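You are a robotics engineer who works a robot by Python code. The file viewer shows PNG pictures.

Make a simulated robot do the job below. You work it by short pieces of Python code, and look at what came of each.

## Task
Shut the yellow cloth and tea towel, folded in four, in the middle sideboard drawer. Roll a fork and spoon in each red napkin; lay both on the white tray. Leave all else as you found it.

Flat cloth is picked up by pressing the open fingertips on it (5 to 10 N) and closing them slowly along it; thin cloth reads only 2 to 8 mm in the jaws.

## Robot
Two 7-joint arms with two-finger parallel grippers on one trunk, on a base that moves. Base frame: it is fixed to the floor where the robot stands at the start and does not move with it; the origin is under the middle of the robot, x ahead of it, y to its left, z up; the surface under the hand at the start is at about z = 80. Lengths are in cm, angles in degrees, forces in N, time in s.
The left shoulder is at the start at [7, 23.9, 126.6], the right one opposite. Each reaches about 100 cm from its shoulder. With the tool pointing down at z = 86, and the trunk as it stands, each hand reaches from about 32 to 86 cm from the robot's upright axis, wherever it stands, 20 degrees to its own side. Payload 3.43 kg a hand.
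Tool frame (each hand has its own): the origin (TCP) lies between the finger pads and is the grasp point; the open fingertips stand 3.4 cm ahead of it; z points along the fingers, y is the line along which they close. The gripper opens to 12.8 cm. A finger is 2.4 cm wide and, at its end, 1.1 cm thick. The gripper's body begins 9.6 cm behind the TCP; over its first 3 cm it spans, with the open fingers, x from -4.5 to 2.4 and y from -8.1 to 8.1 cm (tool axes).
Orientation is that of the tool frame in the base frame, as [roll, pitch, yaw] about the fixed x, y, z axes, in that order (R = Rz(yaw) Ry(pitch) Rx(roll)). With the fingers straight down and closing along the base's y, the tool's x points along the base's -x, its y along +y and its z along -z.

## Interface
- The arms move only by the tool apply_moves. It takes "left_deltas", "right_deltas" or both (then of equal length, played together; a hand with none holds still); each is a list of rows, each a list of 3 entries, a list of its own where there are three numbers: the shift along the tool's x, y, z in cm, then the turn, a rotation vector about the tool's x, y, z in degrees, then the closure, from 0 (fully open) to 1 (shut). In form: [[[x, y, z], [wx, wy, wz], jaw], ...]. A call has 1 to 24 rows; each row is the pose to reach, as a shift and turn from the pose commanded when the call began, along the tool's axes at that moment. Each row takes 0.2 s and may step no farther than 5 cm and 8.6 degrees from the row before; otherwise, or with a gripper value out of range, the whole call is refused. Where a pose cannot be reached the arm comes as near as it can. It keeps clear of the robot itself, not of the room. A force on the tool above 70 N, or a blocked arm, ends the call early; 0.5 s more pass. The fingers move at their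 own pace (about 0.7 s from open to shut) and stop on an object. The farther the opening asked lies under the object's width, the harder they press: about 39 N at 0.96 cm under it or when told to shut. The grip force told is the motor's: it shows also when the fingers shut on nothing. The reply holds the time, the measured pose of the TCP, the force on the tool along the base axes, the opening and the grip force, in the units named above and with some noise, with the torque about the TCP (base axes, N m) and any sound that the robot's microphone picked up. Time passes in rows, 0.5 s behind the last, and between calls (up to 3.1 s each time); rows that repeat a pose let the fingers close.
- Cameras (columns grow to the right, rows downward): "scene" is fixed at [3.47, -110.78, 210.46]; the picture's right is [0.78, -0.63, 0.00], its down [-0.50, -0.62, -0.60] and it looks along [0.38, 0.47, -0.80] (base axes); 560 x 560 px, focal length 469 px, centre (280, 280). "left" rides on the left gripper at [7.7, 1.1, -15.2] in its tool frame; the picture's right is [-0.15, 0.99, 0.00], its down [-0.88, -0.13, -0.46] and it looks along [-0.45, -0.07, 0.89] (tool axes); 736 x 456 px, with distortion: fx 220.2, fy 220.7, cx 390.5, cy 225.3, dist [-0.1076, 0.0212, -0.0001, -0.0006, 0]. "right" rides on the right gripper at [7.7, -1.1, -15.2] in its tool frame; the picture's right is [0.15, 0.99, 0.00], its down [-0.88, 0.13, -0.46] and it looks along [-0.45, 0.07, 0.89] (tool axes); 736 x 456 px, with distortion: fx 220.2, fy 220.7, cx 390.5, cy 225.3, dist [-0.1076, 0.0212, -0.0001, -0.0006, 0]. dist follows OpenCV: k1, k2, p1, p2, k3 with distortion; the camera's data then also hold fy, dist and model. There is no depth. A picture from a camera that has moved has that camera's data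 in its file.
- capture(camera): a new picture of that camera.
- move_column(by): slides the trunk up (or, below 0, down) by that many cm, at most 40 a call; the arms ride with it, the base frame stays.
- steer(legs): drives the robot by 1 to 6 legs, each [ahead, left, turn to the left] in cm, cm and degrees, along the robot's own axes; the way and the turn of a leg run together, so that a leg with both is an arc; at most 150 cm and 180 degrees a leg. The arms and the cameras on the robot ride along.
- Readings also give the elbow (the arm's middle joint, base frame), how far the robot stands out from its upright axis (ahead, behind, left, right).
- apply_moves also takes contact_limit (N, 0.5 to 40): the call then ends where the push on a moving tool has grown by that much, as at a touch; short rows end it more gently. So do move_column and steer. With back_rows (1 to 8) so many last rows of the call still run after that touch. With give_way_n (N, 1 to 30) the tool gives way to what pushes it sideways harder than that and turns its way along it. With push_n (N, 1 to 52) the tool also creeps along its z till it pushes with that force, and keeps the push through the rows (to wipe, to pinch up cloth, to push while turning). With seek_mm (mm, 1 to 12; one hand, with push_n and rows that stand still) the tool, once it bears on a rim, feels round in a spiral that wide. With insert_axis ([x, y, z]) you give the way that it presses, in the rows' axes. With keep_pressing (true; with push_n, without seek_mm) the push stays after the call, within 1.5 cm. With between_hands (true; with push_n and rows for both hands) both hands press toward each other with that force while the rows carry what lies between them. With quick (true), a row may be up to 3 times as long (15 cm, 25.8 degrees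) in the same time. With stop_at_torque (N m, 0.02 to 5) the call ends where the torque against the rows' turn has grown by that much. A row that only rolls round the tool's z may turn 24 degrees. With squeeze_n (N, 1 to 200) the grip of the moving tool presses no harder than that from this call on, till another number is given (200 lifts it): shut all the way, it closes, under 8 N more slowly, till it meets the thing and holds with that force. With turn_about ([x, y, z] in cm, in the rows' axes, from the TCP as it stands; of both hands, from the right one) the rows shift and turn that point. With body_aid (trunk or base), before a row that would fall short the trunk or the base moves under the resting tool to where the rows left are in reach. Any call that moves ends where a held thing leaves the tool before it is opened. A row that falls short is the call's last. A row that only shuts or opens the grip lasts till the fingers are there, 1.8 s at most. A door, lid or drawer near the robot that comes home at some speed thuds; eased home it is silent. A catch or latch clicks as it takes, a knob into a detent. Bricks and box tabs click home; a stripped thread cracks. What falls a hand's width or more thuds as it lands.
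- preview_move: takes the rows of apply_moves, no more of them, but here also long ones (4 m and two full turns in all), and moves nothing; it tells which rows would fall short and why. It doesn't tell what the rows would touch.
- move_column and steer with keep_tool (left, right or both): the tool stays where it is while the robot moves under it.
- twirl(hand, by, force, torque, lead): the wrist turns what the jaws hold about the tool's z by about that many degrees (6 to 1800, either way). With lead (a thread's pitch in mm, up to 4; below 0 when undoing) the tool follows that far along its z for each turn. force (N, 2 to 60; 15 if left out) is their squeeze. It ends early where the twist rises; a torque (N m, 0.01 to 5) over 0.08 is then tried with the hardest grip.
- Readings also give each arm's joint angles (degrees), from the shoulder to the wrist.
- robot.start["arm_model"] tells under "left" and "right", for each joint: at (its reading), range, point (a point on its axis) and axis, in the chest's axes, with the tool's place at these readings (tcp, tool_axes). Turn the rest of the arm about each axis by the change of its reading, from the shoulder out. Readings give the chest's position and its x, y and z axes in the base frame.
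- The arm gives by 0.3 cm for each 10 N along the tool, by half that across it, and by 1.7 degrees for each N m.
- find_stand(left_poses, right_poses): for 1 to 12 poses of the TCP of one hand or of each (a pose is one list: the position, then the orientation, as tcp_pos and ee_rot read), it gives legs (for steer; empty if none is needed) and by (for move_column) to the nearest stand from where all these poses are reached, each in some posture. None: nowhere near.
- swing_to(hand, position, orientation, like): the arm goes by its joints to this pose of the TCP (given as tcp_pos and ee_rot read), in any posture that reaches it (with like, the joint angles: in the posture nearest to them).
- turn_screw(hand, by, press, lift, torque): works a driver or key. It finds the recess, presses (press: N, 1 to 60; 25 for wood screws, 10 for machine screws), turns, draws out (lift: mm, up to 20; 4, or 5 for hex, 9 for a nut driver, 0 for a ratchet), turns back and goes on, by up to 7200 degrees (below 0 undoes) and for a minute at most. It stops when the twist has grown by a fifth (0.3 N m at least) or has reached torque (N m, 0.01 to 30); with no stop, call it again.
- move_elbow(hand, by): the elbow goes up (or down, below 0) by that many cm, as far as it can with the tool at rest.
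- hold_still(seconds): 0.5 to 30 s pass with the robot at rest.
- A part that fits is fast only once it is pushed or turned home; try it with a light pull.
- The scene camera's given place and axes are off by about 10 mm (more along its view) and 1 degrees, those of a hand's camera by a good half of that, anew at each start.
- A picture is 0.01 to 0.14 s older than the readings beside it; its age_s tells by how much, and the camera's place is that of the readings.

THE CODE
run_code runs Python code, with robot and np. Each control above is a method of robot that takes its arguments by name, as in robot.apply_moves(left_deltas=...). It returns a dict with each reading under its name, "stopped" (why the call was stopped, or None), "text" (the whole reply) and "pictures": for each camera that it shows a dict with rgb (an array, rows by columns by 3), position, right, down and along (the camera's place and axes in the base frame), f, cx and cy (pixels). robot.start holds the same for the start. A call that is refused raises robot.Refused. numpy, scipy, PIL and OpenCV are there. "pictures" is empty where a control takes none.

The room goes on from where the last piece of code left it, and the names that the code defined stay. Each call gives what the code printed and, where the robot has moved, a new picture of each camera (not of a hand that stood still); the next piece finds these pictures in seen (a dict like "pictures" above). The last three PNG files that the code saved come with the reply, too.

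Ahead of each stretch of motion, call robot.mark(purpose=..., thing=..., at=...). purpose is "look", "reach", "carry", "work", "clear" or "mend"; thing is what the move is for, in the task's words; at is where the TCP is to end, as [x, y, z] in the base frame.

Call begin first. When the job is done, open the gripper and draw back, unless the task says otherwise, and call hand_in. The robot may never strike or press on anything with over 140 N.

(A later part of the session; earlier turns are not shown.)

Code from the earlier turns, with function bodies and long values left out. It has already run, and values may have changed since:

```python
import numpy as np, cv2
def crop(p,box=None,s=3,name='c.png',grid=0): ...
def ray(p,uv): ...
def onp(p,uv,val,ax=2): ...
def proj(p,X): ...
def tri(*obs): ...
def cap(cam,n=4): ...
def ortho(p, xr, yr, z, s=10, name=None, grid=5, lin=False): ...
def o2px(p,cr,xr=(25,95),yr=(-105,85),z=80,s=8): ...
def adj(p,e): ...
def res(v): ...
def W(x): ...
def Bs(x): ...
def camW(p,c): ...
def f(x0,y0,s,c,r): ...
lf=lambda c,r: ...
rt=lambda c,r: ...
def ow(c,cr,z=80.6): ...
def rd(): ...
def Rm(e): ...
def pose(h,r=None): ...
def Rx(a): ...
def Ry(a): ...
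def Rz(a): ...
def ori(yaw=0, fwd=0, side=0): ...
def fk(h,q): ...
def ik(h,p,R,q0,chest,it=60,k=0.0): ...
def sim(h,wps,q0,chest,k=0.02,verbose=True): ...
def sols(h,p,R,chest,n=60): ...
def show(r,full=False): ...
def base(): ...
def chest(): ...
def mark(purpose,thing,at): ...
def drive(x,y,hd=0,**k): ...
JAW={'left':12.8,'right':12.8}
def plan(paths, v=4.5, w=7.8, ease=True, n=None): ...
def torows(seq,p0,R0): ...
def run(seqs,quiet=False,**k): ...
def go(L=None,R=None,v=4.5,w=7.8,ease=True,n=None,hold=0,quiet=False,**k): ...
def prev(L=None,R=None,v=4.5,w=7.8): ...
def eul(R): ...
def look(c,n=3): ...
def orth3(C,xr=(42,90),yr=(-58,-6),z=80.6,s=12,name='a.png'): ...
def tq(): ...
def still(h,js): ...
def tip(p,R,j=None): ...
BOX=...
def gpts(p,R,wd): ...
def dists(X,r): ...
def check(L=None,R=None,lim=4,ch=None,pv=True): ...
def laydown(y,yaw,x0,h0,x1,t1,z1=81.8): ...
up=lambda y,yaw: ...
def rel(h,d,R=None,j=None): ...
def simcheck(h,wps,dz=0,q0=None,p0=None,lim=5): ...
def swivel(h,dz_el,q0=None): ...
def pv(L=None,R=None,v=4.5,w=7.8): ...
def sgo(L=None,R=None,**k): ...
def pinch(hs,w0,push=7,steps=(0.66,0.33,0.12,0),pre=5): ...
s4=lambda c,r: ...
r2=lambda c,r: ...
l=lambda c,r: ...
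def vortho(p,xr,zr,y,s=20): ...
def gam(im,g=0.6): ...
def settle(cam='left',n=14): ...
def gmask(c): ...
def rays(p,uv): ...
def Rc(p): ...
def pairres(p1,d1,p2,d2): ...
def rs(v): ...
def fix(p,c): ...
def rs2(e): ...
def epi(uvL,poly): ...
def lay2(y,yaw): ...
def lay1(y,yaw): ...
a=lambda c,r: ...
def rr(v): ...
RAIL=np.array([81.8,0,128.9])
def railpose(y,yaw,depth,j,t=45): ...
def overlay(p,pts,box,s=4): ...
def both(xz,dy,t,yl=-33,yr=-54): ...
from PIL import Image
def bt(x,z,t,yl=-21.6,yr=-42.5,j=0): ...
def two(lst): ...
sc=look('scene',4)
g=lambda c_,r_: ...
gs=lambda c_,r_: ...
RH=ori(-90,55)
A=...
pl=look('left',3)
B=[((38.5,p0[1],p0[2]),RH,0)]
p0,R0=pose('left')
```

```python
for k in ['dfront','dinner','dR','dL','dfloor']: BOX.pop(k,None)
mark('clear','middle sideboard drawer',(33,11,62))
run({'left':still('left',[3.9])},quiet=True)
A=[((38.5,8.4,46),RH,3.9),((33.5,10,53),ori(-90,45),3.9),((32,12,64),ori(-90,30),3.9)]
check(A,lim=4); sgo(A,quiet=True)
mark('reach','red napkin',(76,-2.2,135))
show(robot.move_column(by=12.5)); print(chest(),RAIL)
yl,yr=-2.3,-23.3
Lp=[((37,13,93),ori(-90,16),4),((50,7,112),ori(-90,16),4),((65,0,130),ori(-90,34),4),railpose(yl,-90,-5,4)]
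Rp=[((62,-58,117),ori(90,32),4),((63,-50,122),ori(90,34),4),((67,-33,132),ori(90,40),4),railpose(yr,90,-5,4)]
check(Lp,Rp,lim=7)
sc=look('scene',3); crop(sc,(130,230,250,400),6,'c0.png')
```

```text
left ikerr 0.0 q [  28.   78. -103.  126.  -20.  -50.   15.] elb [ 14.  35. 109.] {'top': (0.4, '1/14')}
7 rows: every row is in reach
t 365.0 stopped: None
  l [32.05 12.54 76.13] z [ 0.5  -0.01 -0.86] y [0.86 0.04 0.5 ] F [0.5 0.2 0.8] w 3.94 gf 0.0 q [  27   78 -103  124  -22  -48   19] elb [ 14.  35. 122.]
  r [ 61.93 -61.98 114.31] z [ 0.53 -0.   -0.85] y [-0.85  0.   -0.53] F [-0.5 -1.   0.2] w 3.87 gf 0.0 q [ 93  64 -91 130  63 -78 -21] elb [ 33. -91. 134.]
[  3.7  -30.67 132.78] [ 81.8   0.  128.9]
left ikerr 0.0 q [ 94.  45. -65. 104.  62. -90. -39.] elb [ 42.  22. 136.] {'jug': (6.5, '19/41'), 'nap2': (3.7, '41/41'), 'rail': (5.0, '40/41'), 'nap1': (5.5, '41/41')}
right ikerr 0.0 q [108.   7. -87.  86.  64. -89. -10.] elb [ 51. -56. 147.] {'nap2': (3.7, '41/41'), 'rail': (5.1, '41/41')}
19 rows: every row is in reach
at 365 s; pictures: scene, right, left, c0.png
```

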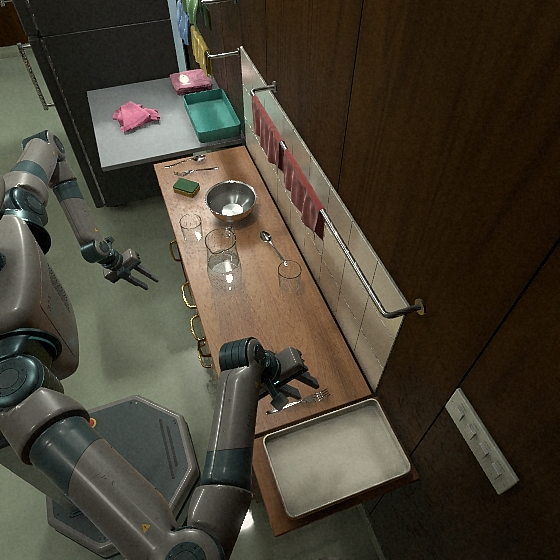

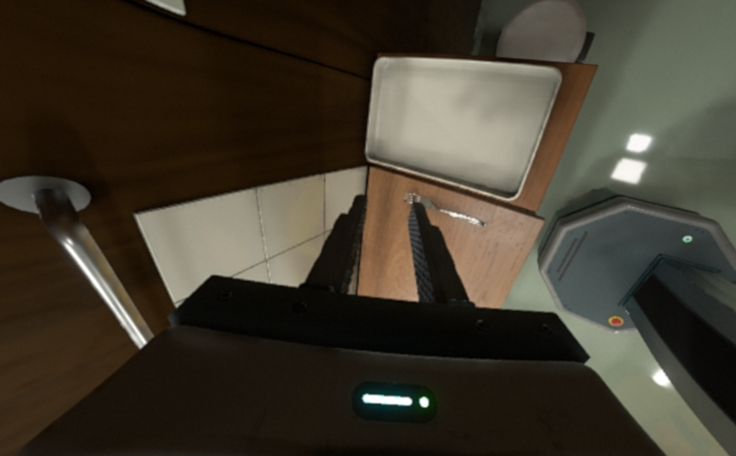

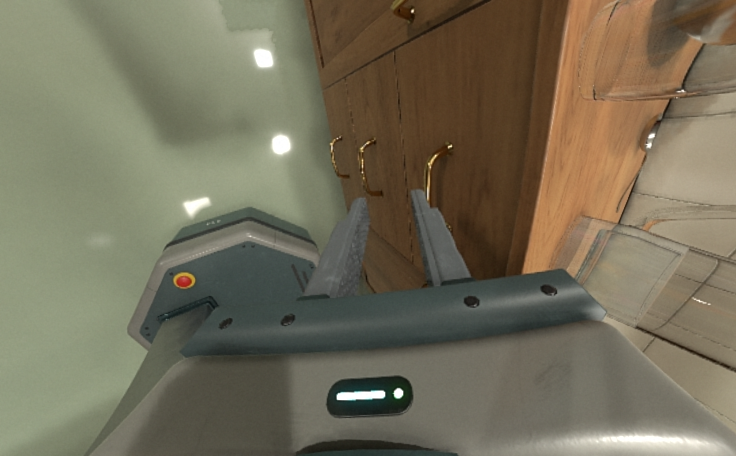

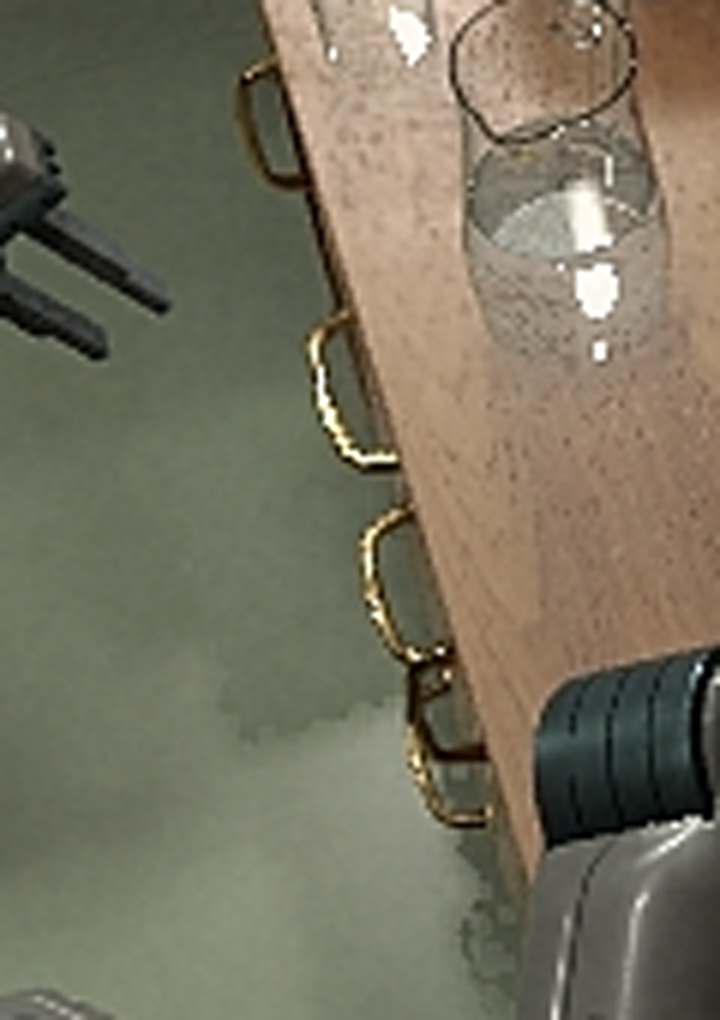

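```python
sgo(Lp,Rp)
pl=look('left',3); pr=look('right',3)
pts=[(81.8,y,128.9) for y in (0.3,-2.3,-23.3,-25.9,3.4)]
Image.fromarray(np.hstack([gam(overlay(pl,pts,(270,60,510,300),3),0.7),gam(overlay(pr,pts,(270,60,510,300),3),0.7)])).save('c.png')
```

```text
t 370.1 stopped: None
  l [ 75.84  -2.66 134.84] z [ 0.71 -0.   -0.71] y [ 0.71 -0.    0.71] F [0.5 0.6 1.2] w 3.94 gf 0.1 q [ 94  45 -64 105  62 -91 -38] elb [ 42.  22. 136.]
  r [ 75.92 -23.47 134.98] z [ 0.71 -0.   -0.71] y [-0.71  0.   -0.71] F [-1.  -1.2  0.6] w 3.87 gf 0.1 q [109   7 -86  87  64 -90 -10] elb [ 51. -56. 147.]
  | left joints allow a turn about the tool's z of: [140.0, -230.0]
  | right joints allow a turn about the tool's z of: [210.0, -160.0]
at 370 s; pictures: scene, right, left, c.png
```

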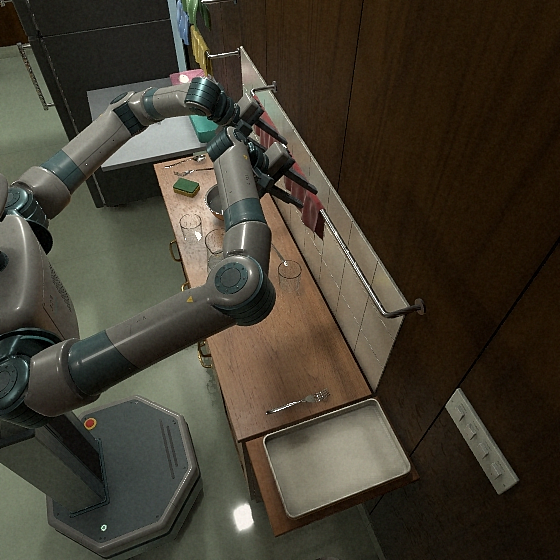

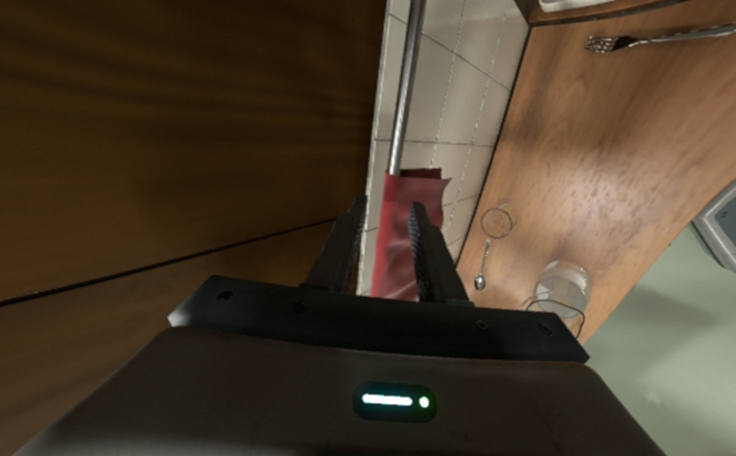

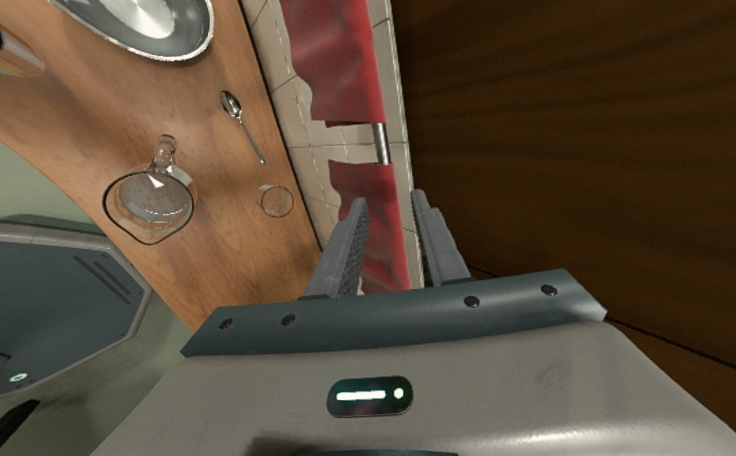

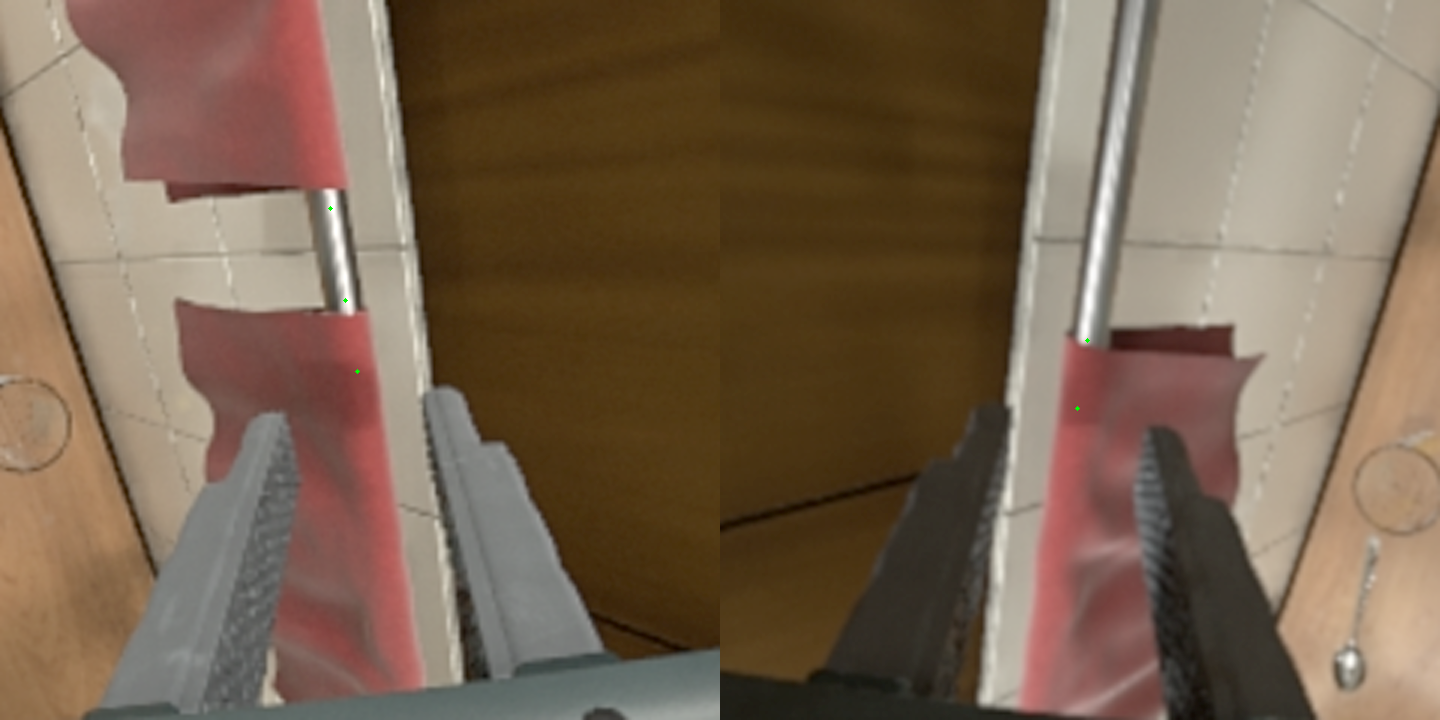

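```python
yl,yr=-2.5,-23.4
def railgrip(yl,yr,t=45):
    go([railpose(yl,-90,0.9,4,t)],[railpose(yr,90,0.9,4,t)],v=2.5,quiet=True)
    run({h:still(h,[0]) for h in ('left','right')},squeeze_n=8)
    go([railpose(yl,-90,-1.6,0,t)],[railpose(yr,90,-1.6,0,t)],n=12,squeeze_n=8)
    return run({h:still(h,[0,0]) for h in ('left','right')},squeeze_n=200)
mark('reach','red napkin',railpose(yl,-90,0.9,4)[0]); railgrip(yl,yr)
pl=look('left',3); pr=look('right',3)
Image.fromarray(np.hstack([gam(overlay(pl,[(0,0,0)],(300,110,480,290),4),0.7),gam(overlay(pr,[(0,0,0)],(300,110,480,290),4),0.7)])).save('c.png')
```

```text
t 374.3 stopped: None
  l [ 79.92  -2.51 130.66] z [ 0.7   0.   -0.71] y [0.71 0.   0.7 ] F [-2.3  1.2  0.8] w 1.6 gf 5.4 q [ 90  43 -66 100  58 -86 -40] elb [ 43.  21. 134.]
  r [ 80.05 -23.4  130.68] z [ 0.71 -0.   -0.7 ] y [-0.7  -0.01 -0.71] F [-0.1 -1.4  1.5] w 1.6 gf 5.2 q [105   6 -88  82  60 -85 -13] elb [ 52. -56. 144.]
  | left joints allow a turn about the tool's z of: [140.0, -250.0]
  | right joints allow a turn about the tool's z of: [240.0, -160.0]
t 377.7 stopped: None
  l [ 78.36  -2.51 132.51] z [ 0.71 -0.   -0.71] y [ 0.71 -0.    0.71] F [1.2 0.9 0.7] w 0.22 gf 8.7 q [ 91  44 -64 102  59 -88 -40] elb [ 43.  21. 135.]
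  r [ 78.3  -23.44 132.44] z [ 0.71  0.   -0.71] y [-0.71  0.   -0.71] F [-0.9 -1.1  0.7] w 0.22 gf 8.1 q [107   7 -88  85  62 -87 -11] elb [ 52. -56. 145.]
  | left joints allow a turn about the tool's z of: [140.0, -240.0]
  | right joints allow a turn about the tool's z of: [230.0, -160.0]
t 378.3 stopped: None
  l [ 78.35  -2.54 132.48] z [ 0.71 -0.   -0.71] y [ 0.71 -0.    0.71] F [1.  0.8 0.7] w 0.19 gf 38.9 q [ 91  44 -64 102  59 -88 -40] elb [ 43.  21. 135.]
  r [ 78.28 -23.45 132.43] z [ 0.71 -0.   -0.71] y [-0.71  0.   -0.71] F [-1.  -1.   0.7] w 0.19 gf 38.6 q [107   7 -88  84  62 -87 -11] elb [ 52. -56. 145.]
  | left joints allow a turn about the tool's z of: [140.0, -240.0]
  | right joints allow a turn about the tool's z of: [230.0, -160.0]
at 378 s; pictures: scene, right, left, c.png
```

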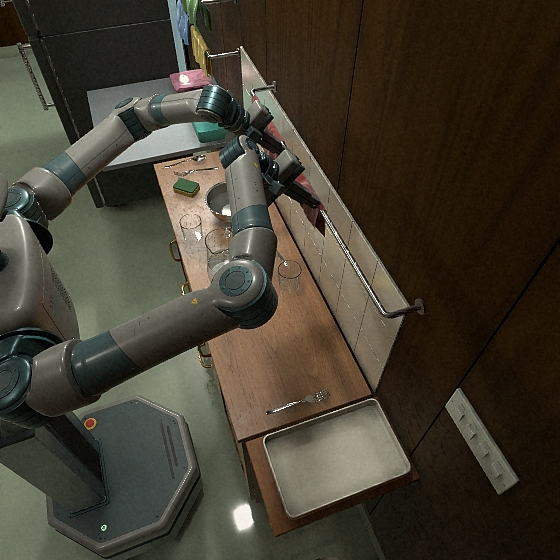

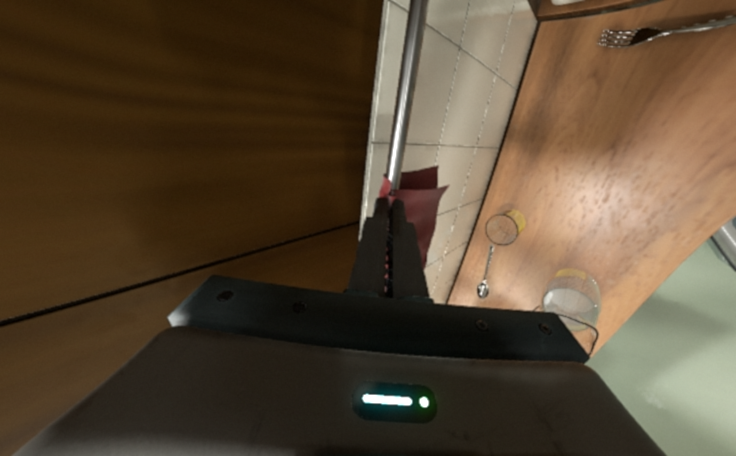

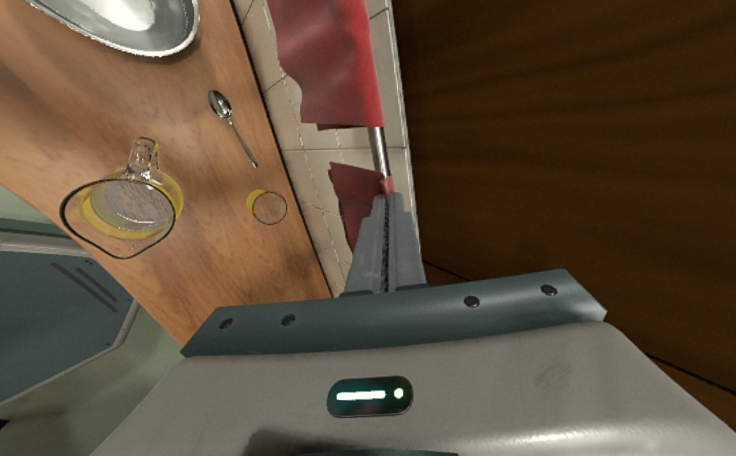

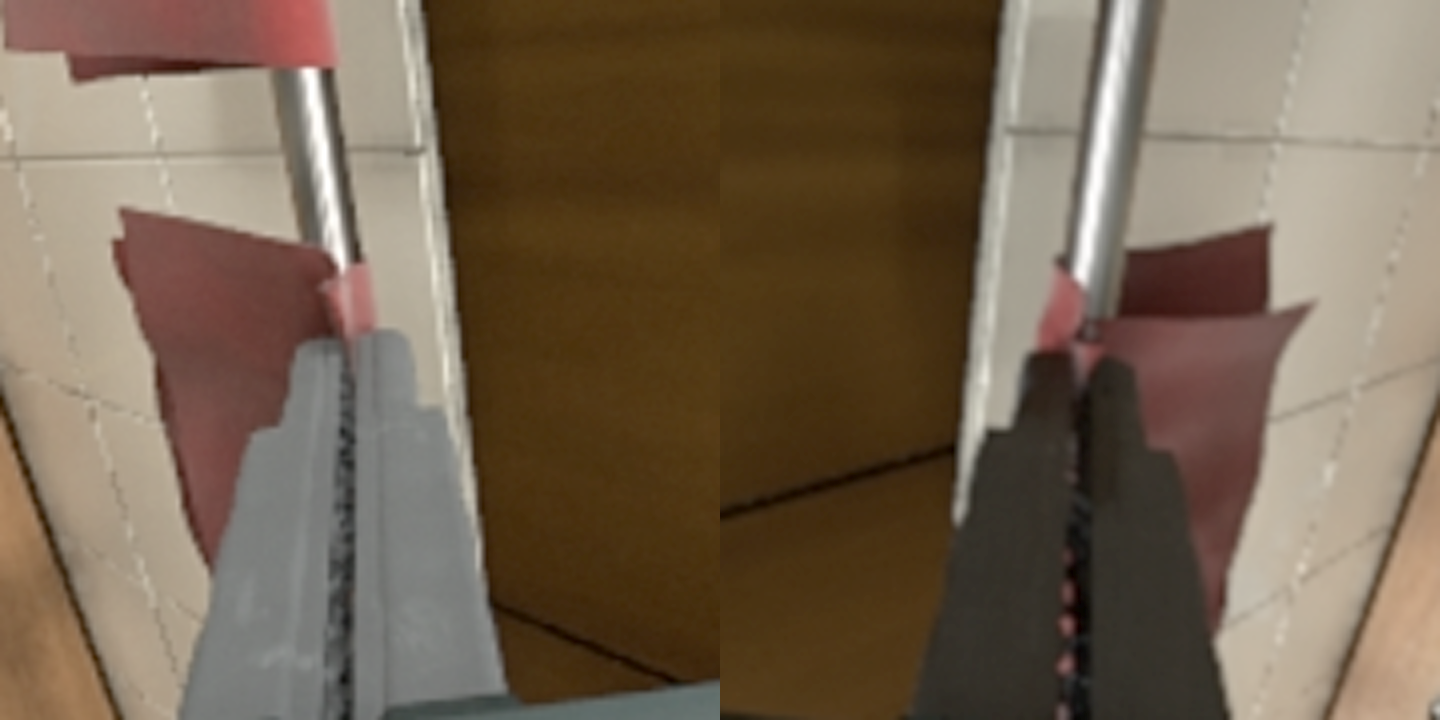

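```python
BOX.pop('nap2',None)
def bt(x,z,t,yl=-21.6,yr=-42.5,j=0): return tip((x,yl,z),ori(-90,t),j),tip((x,yr,z),ori(90,t),j)
P1=[bt(77.5,135,43,-2.5,-23.4),bt(71,138.5,38,-3.5,-24.4),bt(66,133,33,-9,-29.9),bt(69,116,28,-20,-40.9),bt(77,101,24),bt(78.5,96,24)]
P2=[bt(77,93,24),bt(73,90,25),bt(68.5,85.5,27),bt(64.5,81.3,30)]
L,R=two(P1+P2); check(L,R,lim=6)
L,R=two(P1); mark('carry','red napkin',L[-1][0]); sgo(L,R,v=4)
settle('left'); pl=look('left',3); pr=look('right',3); sc=look('scene',3); crop(sc,(240,280,350,400),7,'c0.png')
Image.fromarray(np.hstack([gam(overlay(pl,[(0,0,0)],(300,110,480,290),4),0.7),gam(overlay(pr,[(0,0,0)],(300,110,480,290),4),0.7)])).save('c.png')
```

```text
left ikerr 0.0 q [ 56.  27. -90. 106.  26. -80.  -5.] elb [ 43.  11. 110.] {'rail': (1.6, '1/45'), 'nap1': (4.3, '1/45'), 'jug': (3.8, '45/45'), 'top': (0.8, '45/45')}
right ikerr 0.0 q [  64.   32. -102.  109.   28.  -73.    3.] elb [ 45. -74. 116.] {'rail': (1.7, '1/45'), 'top': (0.8, '45/45')}
21 rows: every row is in reach
t 383.2 stopped: None
  l [ 77.26 -21.45  98.95] z [ 0.41  0.   -0.91] y [0.91 0.   0.41] F [ 0.3 -0.5  0.8] w 0.19 gf 39.4 q [ 76  23 -86  88  54 -78 -23] elb [ 50.   7. 123.]
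  r [ 77.12 -42.31  99.03] z [ 0.41  0.   -0.91] y [-0.91  0.   -0.41] F [-0.4 -1.   0.4] w 0.19 gf 39.0 q [ 81  28 -94  91  59 -73 -20] elb [ 50. -71. 126.]
  | left joints allow a turn about the tool's z of: [160.0, -250.0]
  | right joints allow a turn about the tool's z of: [260.0, -160.0]
settle 2 0 None
at 383 s; pictures: scene, right, left, c0.png, c.png
```

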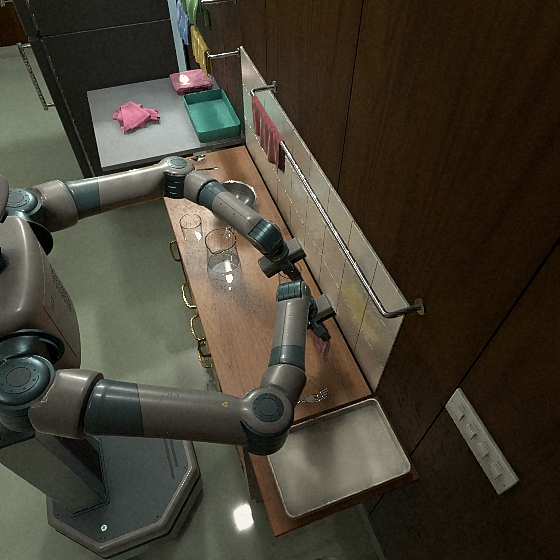

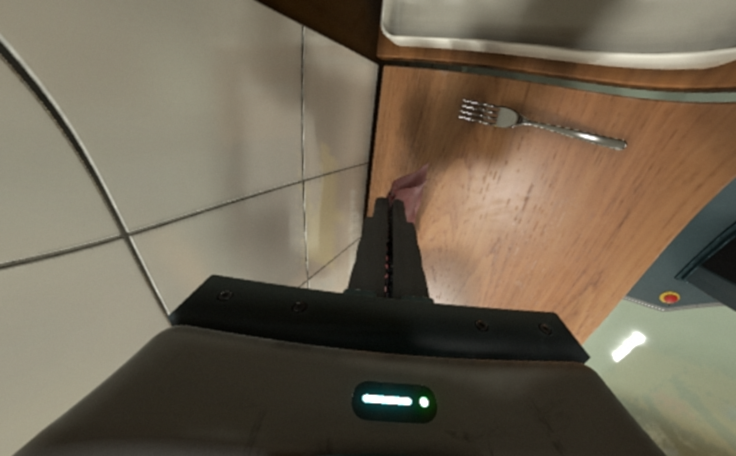

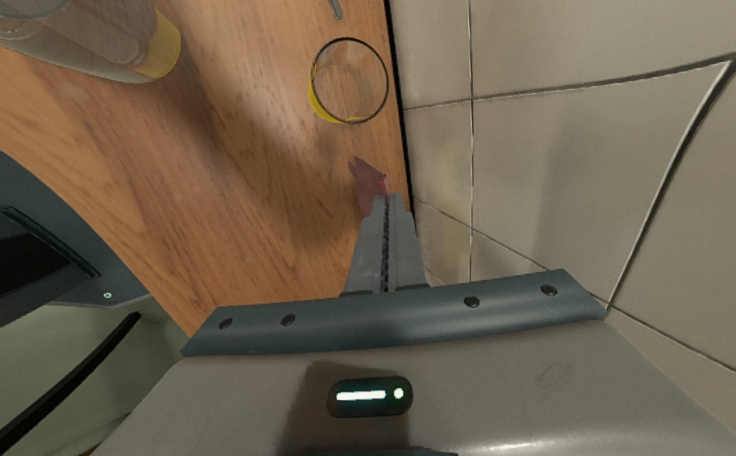

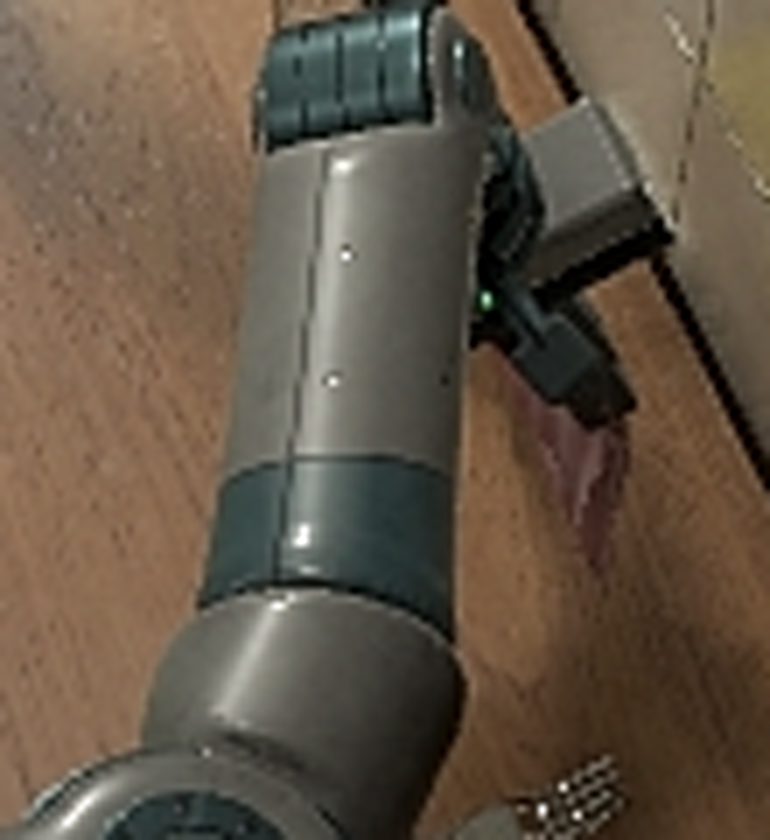

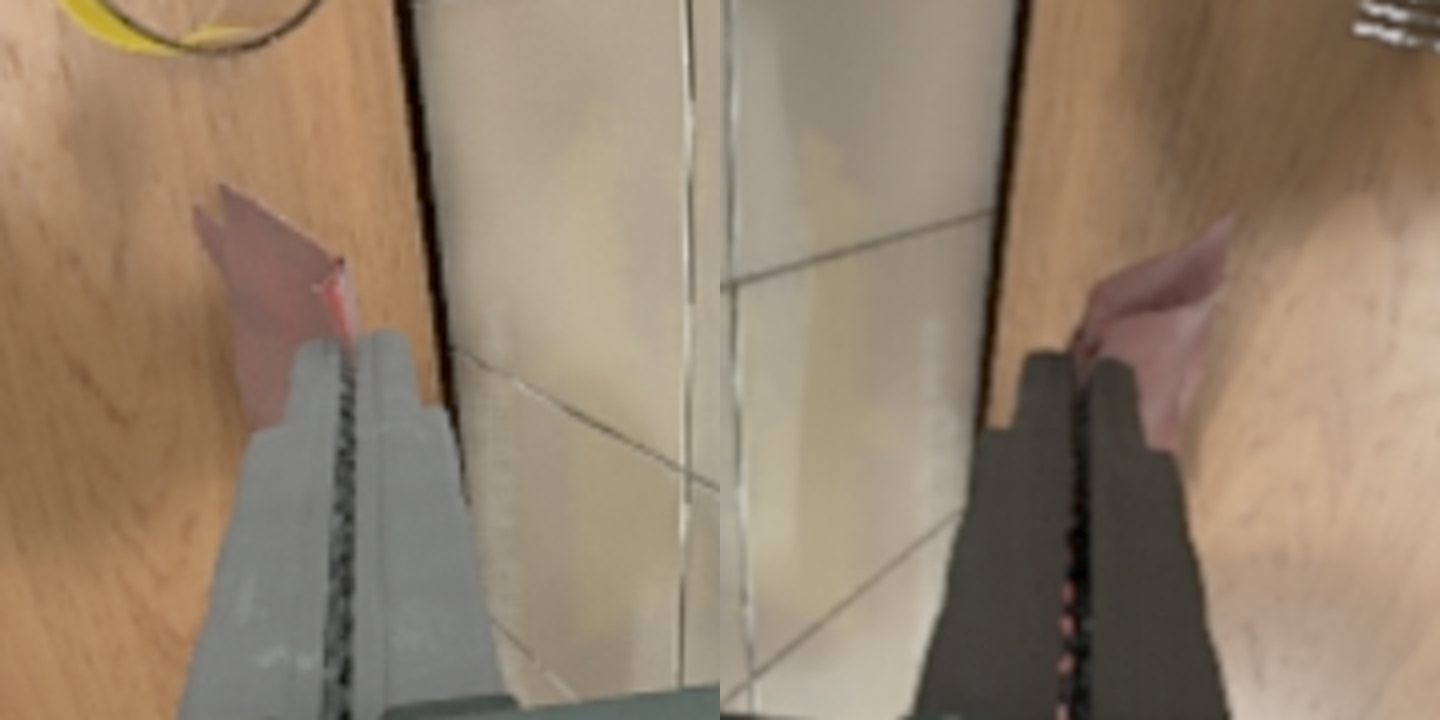

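```python
show(robot.move_elbow(hand='left',by=9))
L,R=two(P2); check(L,R,lim=7); mark('carry','red napkin',L[-1][0]); sgo(L,R,v=2.2,w=4)
pl=look('left',2); pr=look('right',2); sc=look('scene',3)
orth3({'l':pl,'r':pr,'s':sc},xr=(50,88),yr=(-52,-12),z=80.3,s=12)
```

```text
t 384.8 stopped: None
  l [ 77.29 -21.49  98.94] z [ 0.41  0.   -0.91] y [0.91 0.   0.41] F [0.5 0.1 0.8] w 0.19 gf 38.8 q [  92   20 -111   88   67  -62  -13] elb [ 51.   6. 133.]
  r [ 77.18 -42.29  99.07] z [ 0.41  0.   -0.91] y [-0.91  0.   -0.41] F [-0.7 -0.9  0. ] w 0.19 gf 39.2 q [ 81  28 -94  91  59 -72 -20] elb [ 50. -71. 126.]
left ikerr 0.0 q [  77.   23. -119.  107.   33.  -68.   17.] elb [ 49.   8. 121.] {'glassB': (6.8, '4/12'), 'jug': (3.9, '9/12'), 'top': (0.7, '12/12')}
right ikerr 0.0 q [  65.   32. -103.  109.   29.  -74.    4.] elb [ 45. -74. 116.] {'top': (0.7, '12/12')}
6 rows: every row is in reach
t 387.5 stopped: None
  l [ 62.74 -21.52  84.32] z [ 0.5  -0.01 -0.87] y [ 0.87 -0.    0.5 ] F [0.6 0.4 0.9] w 0.19 gf 39.3 q [  76   23 -118  107   33  -68   16] elb [ 49.   8. 121.]
  r [ 62.83 -42.56  84.2 ] z [ 0.5   0.   -0.87] y [-0.87 -0.   -0.5 ] F [-0.4 -1.1  0.7] w 0.19 gf 39.0 q [  64   32 -102  110   28  -74    4] elb [ 45. -74. 116.]
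  | left joints allow a turn about the tool's z of: [210.0, -250.0]
  | right joints allow a turn about the tool's z of: [250.0, -210.0]
at 387 s; pictures: scene, right, left, a.png
```

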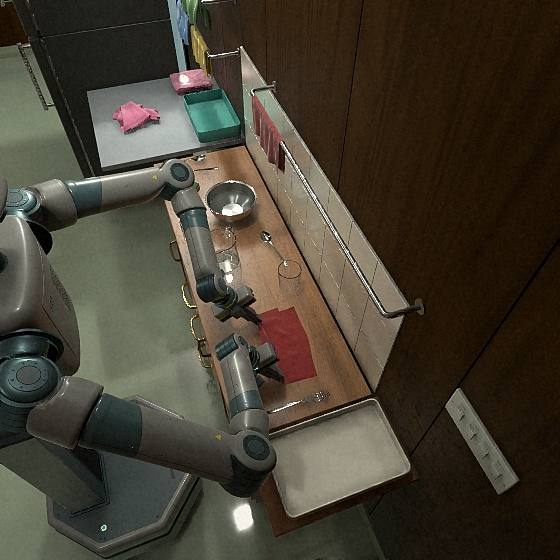

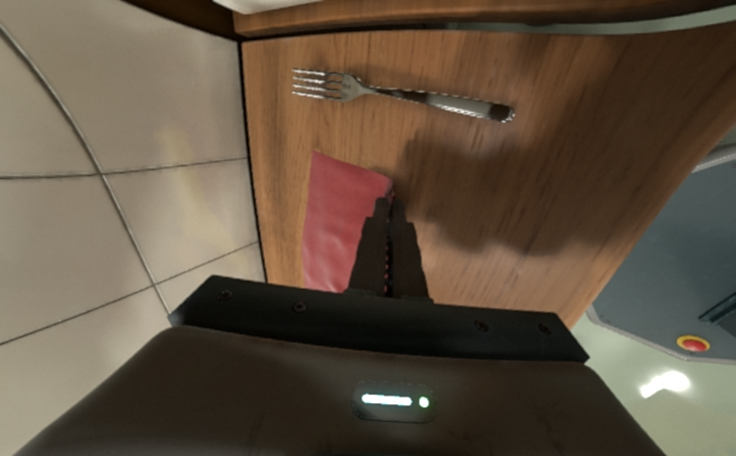

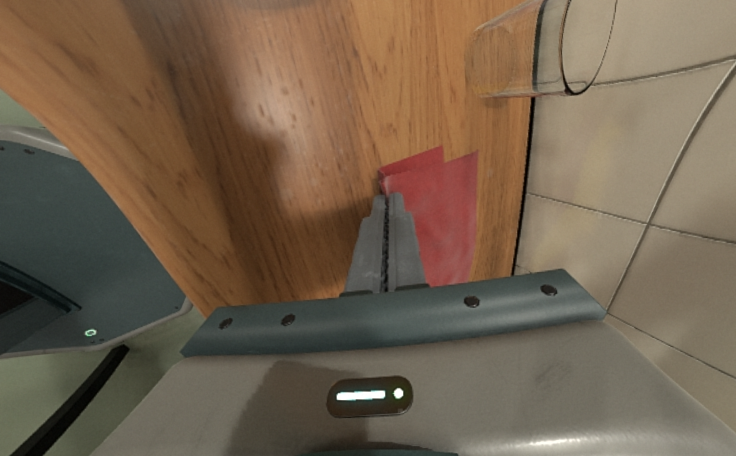

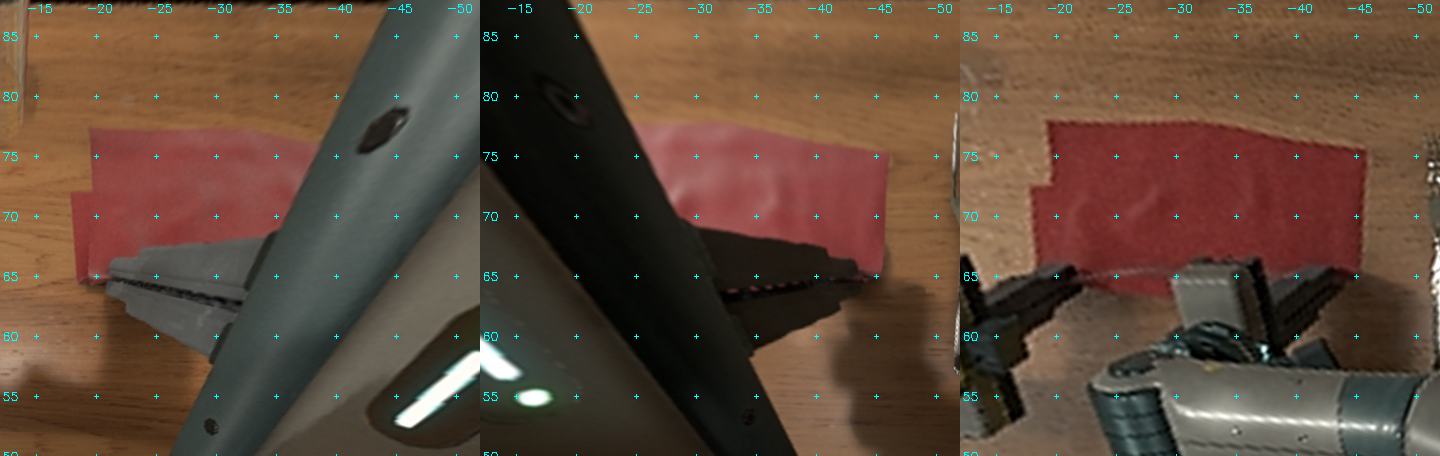

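```python
mark('clear','red napkin',(66,-21.6,90))
go([rel('left',(0,0,0.5),None,2.2)],[rel('right',(0,0,0.5),None,2.2)],n=3,quiet=True)
L=[rel('left',(-1.2,0,2.5),None,2.2),((67,-22,91),ori(-90,14),3),((73,-22.5,90),ori(-90,3),3.5)]
R=[rel('right',(-1.2,0,2.5),None,2.2),((67,-42.6,91),ori(90,14),3),((72,-42.8,90),ori(90,3),3.5)]
check(L,R,lim=6); mark('reach','red napkin',(75.5,-22.5,83.6)); sgo(L,R,v=3)
pl=look('left',4); pr=look('right',4); sc=look('scene',3)
orth3({'l':pl,'r':pr,'s':sc},xr=(55,85),yr=(-50,-14),z=80.3,s=14)
def enh(im,lo=2,hi=98,ch=0):
    g_=im[...,ch].astype(float); a_,b_=np.percentile(g_,[lo,hi]); return np.clip((g_-a_)/(b_-a_)*255,0,255).astype(np.uint8)
crop(pr,(280,120,480,300),5,'c.png')
```

```text
left ikerr 0.0 q [  83.   14. -110.   71.   88.  -66.  -32.] elb [ 52.   2. 126.] {'jug': (4.6, '3/10'), 'top': (1.6, '1/10')}
right ikerr 0.0 q [ 75.  24. -95.  78.  76. -75. -33.] elb [ 50. -68. 122.] {'top': (1.4, '1/10')}
6 rows: every row is in reach
t 390.5 stopped: None
  l [ 73.01 -22.58  90.08] z [ 0.05  0.   -1.  ] y [1.   0.   0.05] F [-0.9 -0.8  1.4] w 3.49 gf 0.2 q [  83   15 -108   72   86  -67  -31] elb [ 52.   2. 126.]
  r [ 72.01 -42.79  90.04] z [ 0.05  0.01 -1.  ] y [-1.   -0.   -0.05] F [-0.7 -0.7  0.2] w 3.46 gf 0.0 q [ 75  24 -94  79  76 -75 -32] elb [ 50. -69. 122.]
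  | left joints allow a turn about the tool's z of: [140.0, -200.0]
  | right joints allow a turn about the tool's z of: [210.0, -140.0]
at 391 s; pictures: scene, right, left, a.png, c.png
```

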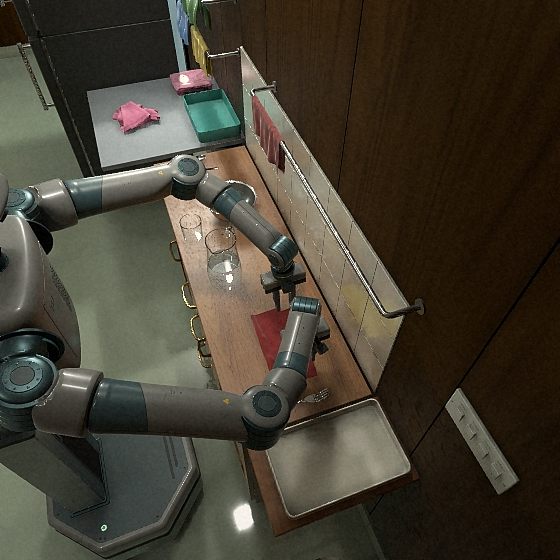

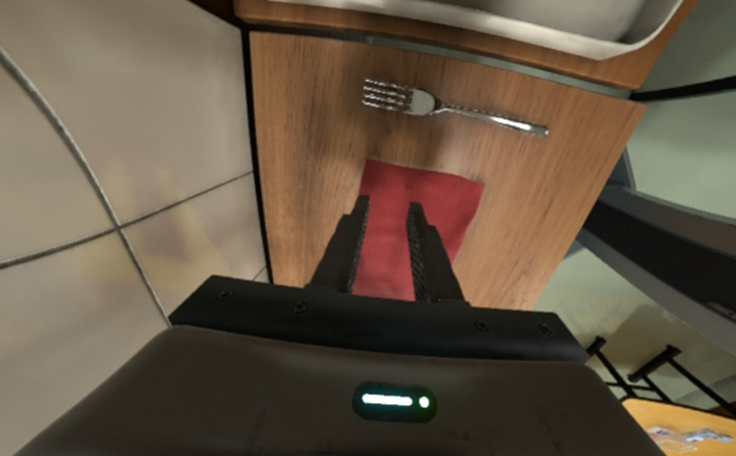

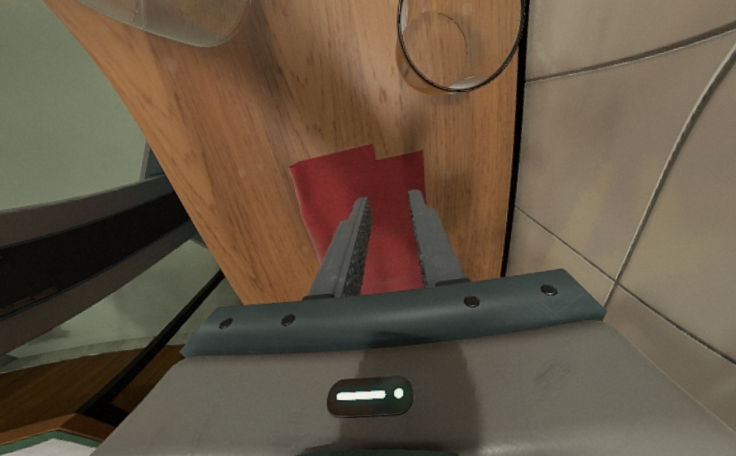

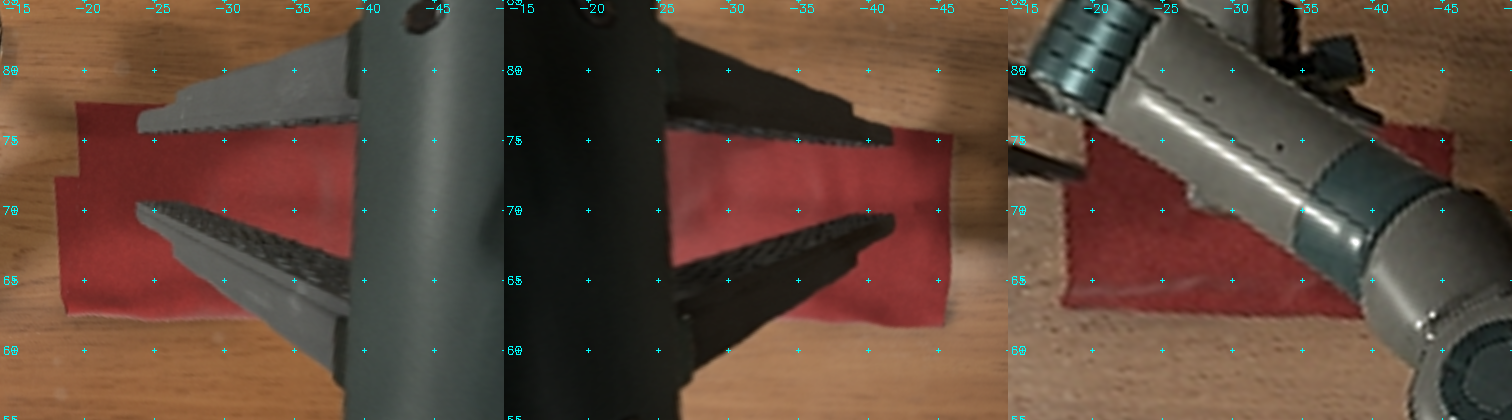

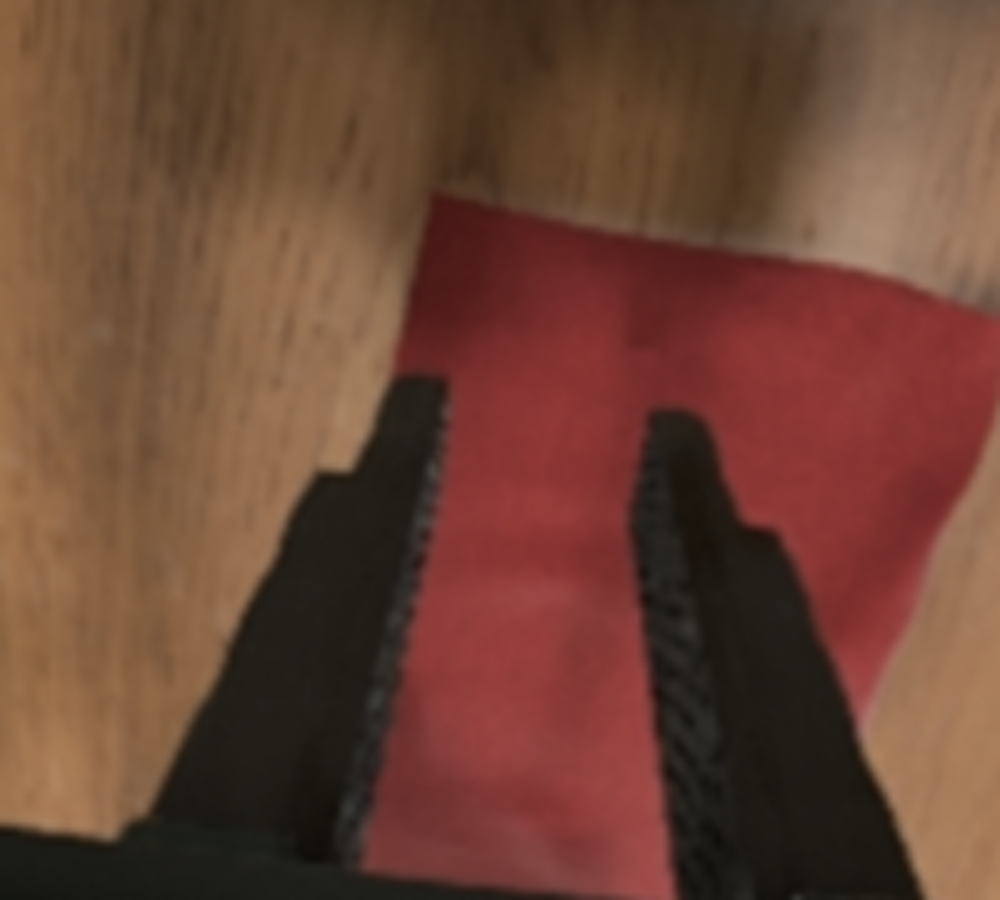

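```python
pr=look('right',8)
o=ortho(pr,(58,80),(-49,-24),80.3,30,grid=0).astype(float)
g_=cv2.GaussianBlur(o[...,0],(0,0),2.5); hp=g_-cv2.GaussianBlur(g_,(0,0),14)
gx=np.gradient(g_,axis=0)
im=np.hstack([np.clip(128+hp*22,0,255),np.clip(128+gx*260,0,255)]).astype(np.uint8); im=np.dstack([im]*3).copy()
for x in range(60,80,2): cv2.putText(im,str(x),(2,int((80-x)*30)+4),0,0.45,(255,255,0),1)
Image.fromarray(im).save('a.png')
for uv in [(433,193)]: print(onp(pr,f(280,120,5,*uv),80.1))
for uv in [(423,150),(373,144),(375,160)]: print(onp(pl,uv,80.1))
```

```text
[ 75.44 -45.99  80.1 ]
[ 77.82 -19.45  80.1 ]
[ 72.43 -17.97  80.1 ]
[ 72.34 -19.71  80.1 ]
at 391 s; pictures: a.png
```

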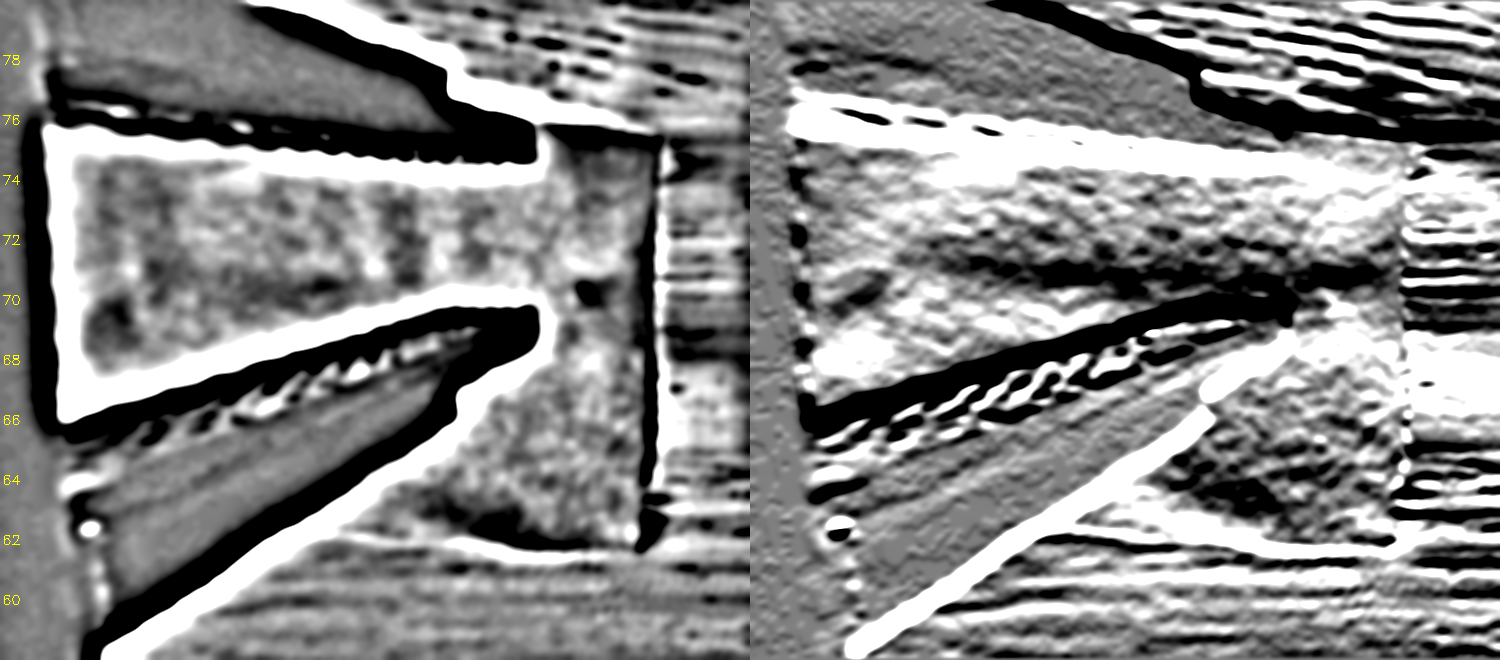

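```python
def press(hs,F=7):
    for i in range(3):
        r=run({h:still(h,[JAW[h]]*(5 if i==0 else 3)) for h in hs},push_n=F,keep_pressing=True,quiet=True)
        fz=[W(rd()[h+'_contact_force'])[2] for h in hs]; print('press',[round(pose(h)[0][2],2) for h in hs],np.round(fz,1))
        if min(fz)>F-2.5: break
def shut(hs,F=7,steps=(1,0.66,0.33,0,0)):
    return run({h:still(h,[JAW[h]*s_ for s_ in steps]) for h in hs},push_n=F)
HS=['left','right']
L=[((75.3,-22.3,86),ori(-90),3.6),((75.5,-22.3,83.8),ori(-90),3.6)]; R=[((73.8,-42.8,86),ori(90),3.2),((73.9,-42.8,83.8),ori(90),3.2)]
check(L,R,lim=6); sgo(L,R,v=2.5,quiet=True)
mark('work','red napkin',(75.5,-22.3,83.5)); press(HS)
pl=look('left',2); pr=look('right',2)
im0=np.hstack([gam(overlay(pl,[(0,0,0)],(300,110,480,290),4),0.7),gam(overlay(pr,[(0,0,0)],(300,110,480,290),4),0.7)])
shut(HS)
pl=look('left',2); pr=look('right',2)
im1=np.hstack([gam(overlay(pl,[(0,0,0)],(300,110,480,290),4),0.7),gam(overlay(pr,[(0,0,0)],(300,110,480,290),4),0.7)])
Image.fromarray(np.vstack([im0,im1])).save('c.png')
```

```text
left ikerr 0.0 q [  76.    9. -107.   53.   90.  -66.  -45.] elb [ 52.  -3. 121.] {'top': (0.4, '5/5'), 'wall': (5.6, '5/5')}
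right ikerr 0.0 q [ 70.  18. -95.  63.  78. -72. -42.] elb [ 50. -64. 118.] {'top': (0.4, '5/5')}
3 rows: every row is in reach
press [np.float64(83.47), np.float64(83.75)] [8.9 6.4]
t 400.2 stopped: None
  l [ 75.62 -22.32  83.46] z [ 0.  0. -1.] y [1. 0. 0.] F [0.  0.  6.5] w 0.64 gf 17.8 q [  76    9 -107   53   90  -66  -44] elb [ 51.  -3. 121.]
  r [ 73.99 -42.87  83.77] z [ 0.   -0.01 -1.  ] y [-1.  0. -0.] F [0.7 0.2 7.3] w 0.19 gf 38.7 q [ 71  18 -95  64  77 -72 -41] elb [ 50. -64. 119.]
  | left joints allow a turn about the tool's z of: [120.0, -220.0]
  | right joints allow a turn about the tool's z of: [220.0, -130.0]
at 400 s; pictures: scene, right, left, c.png
```

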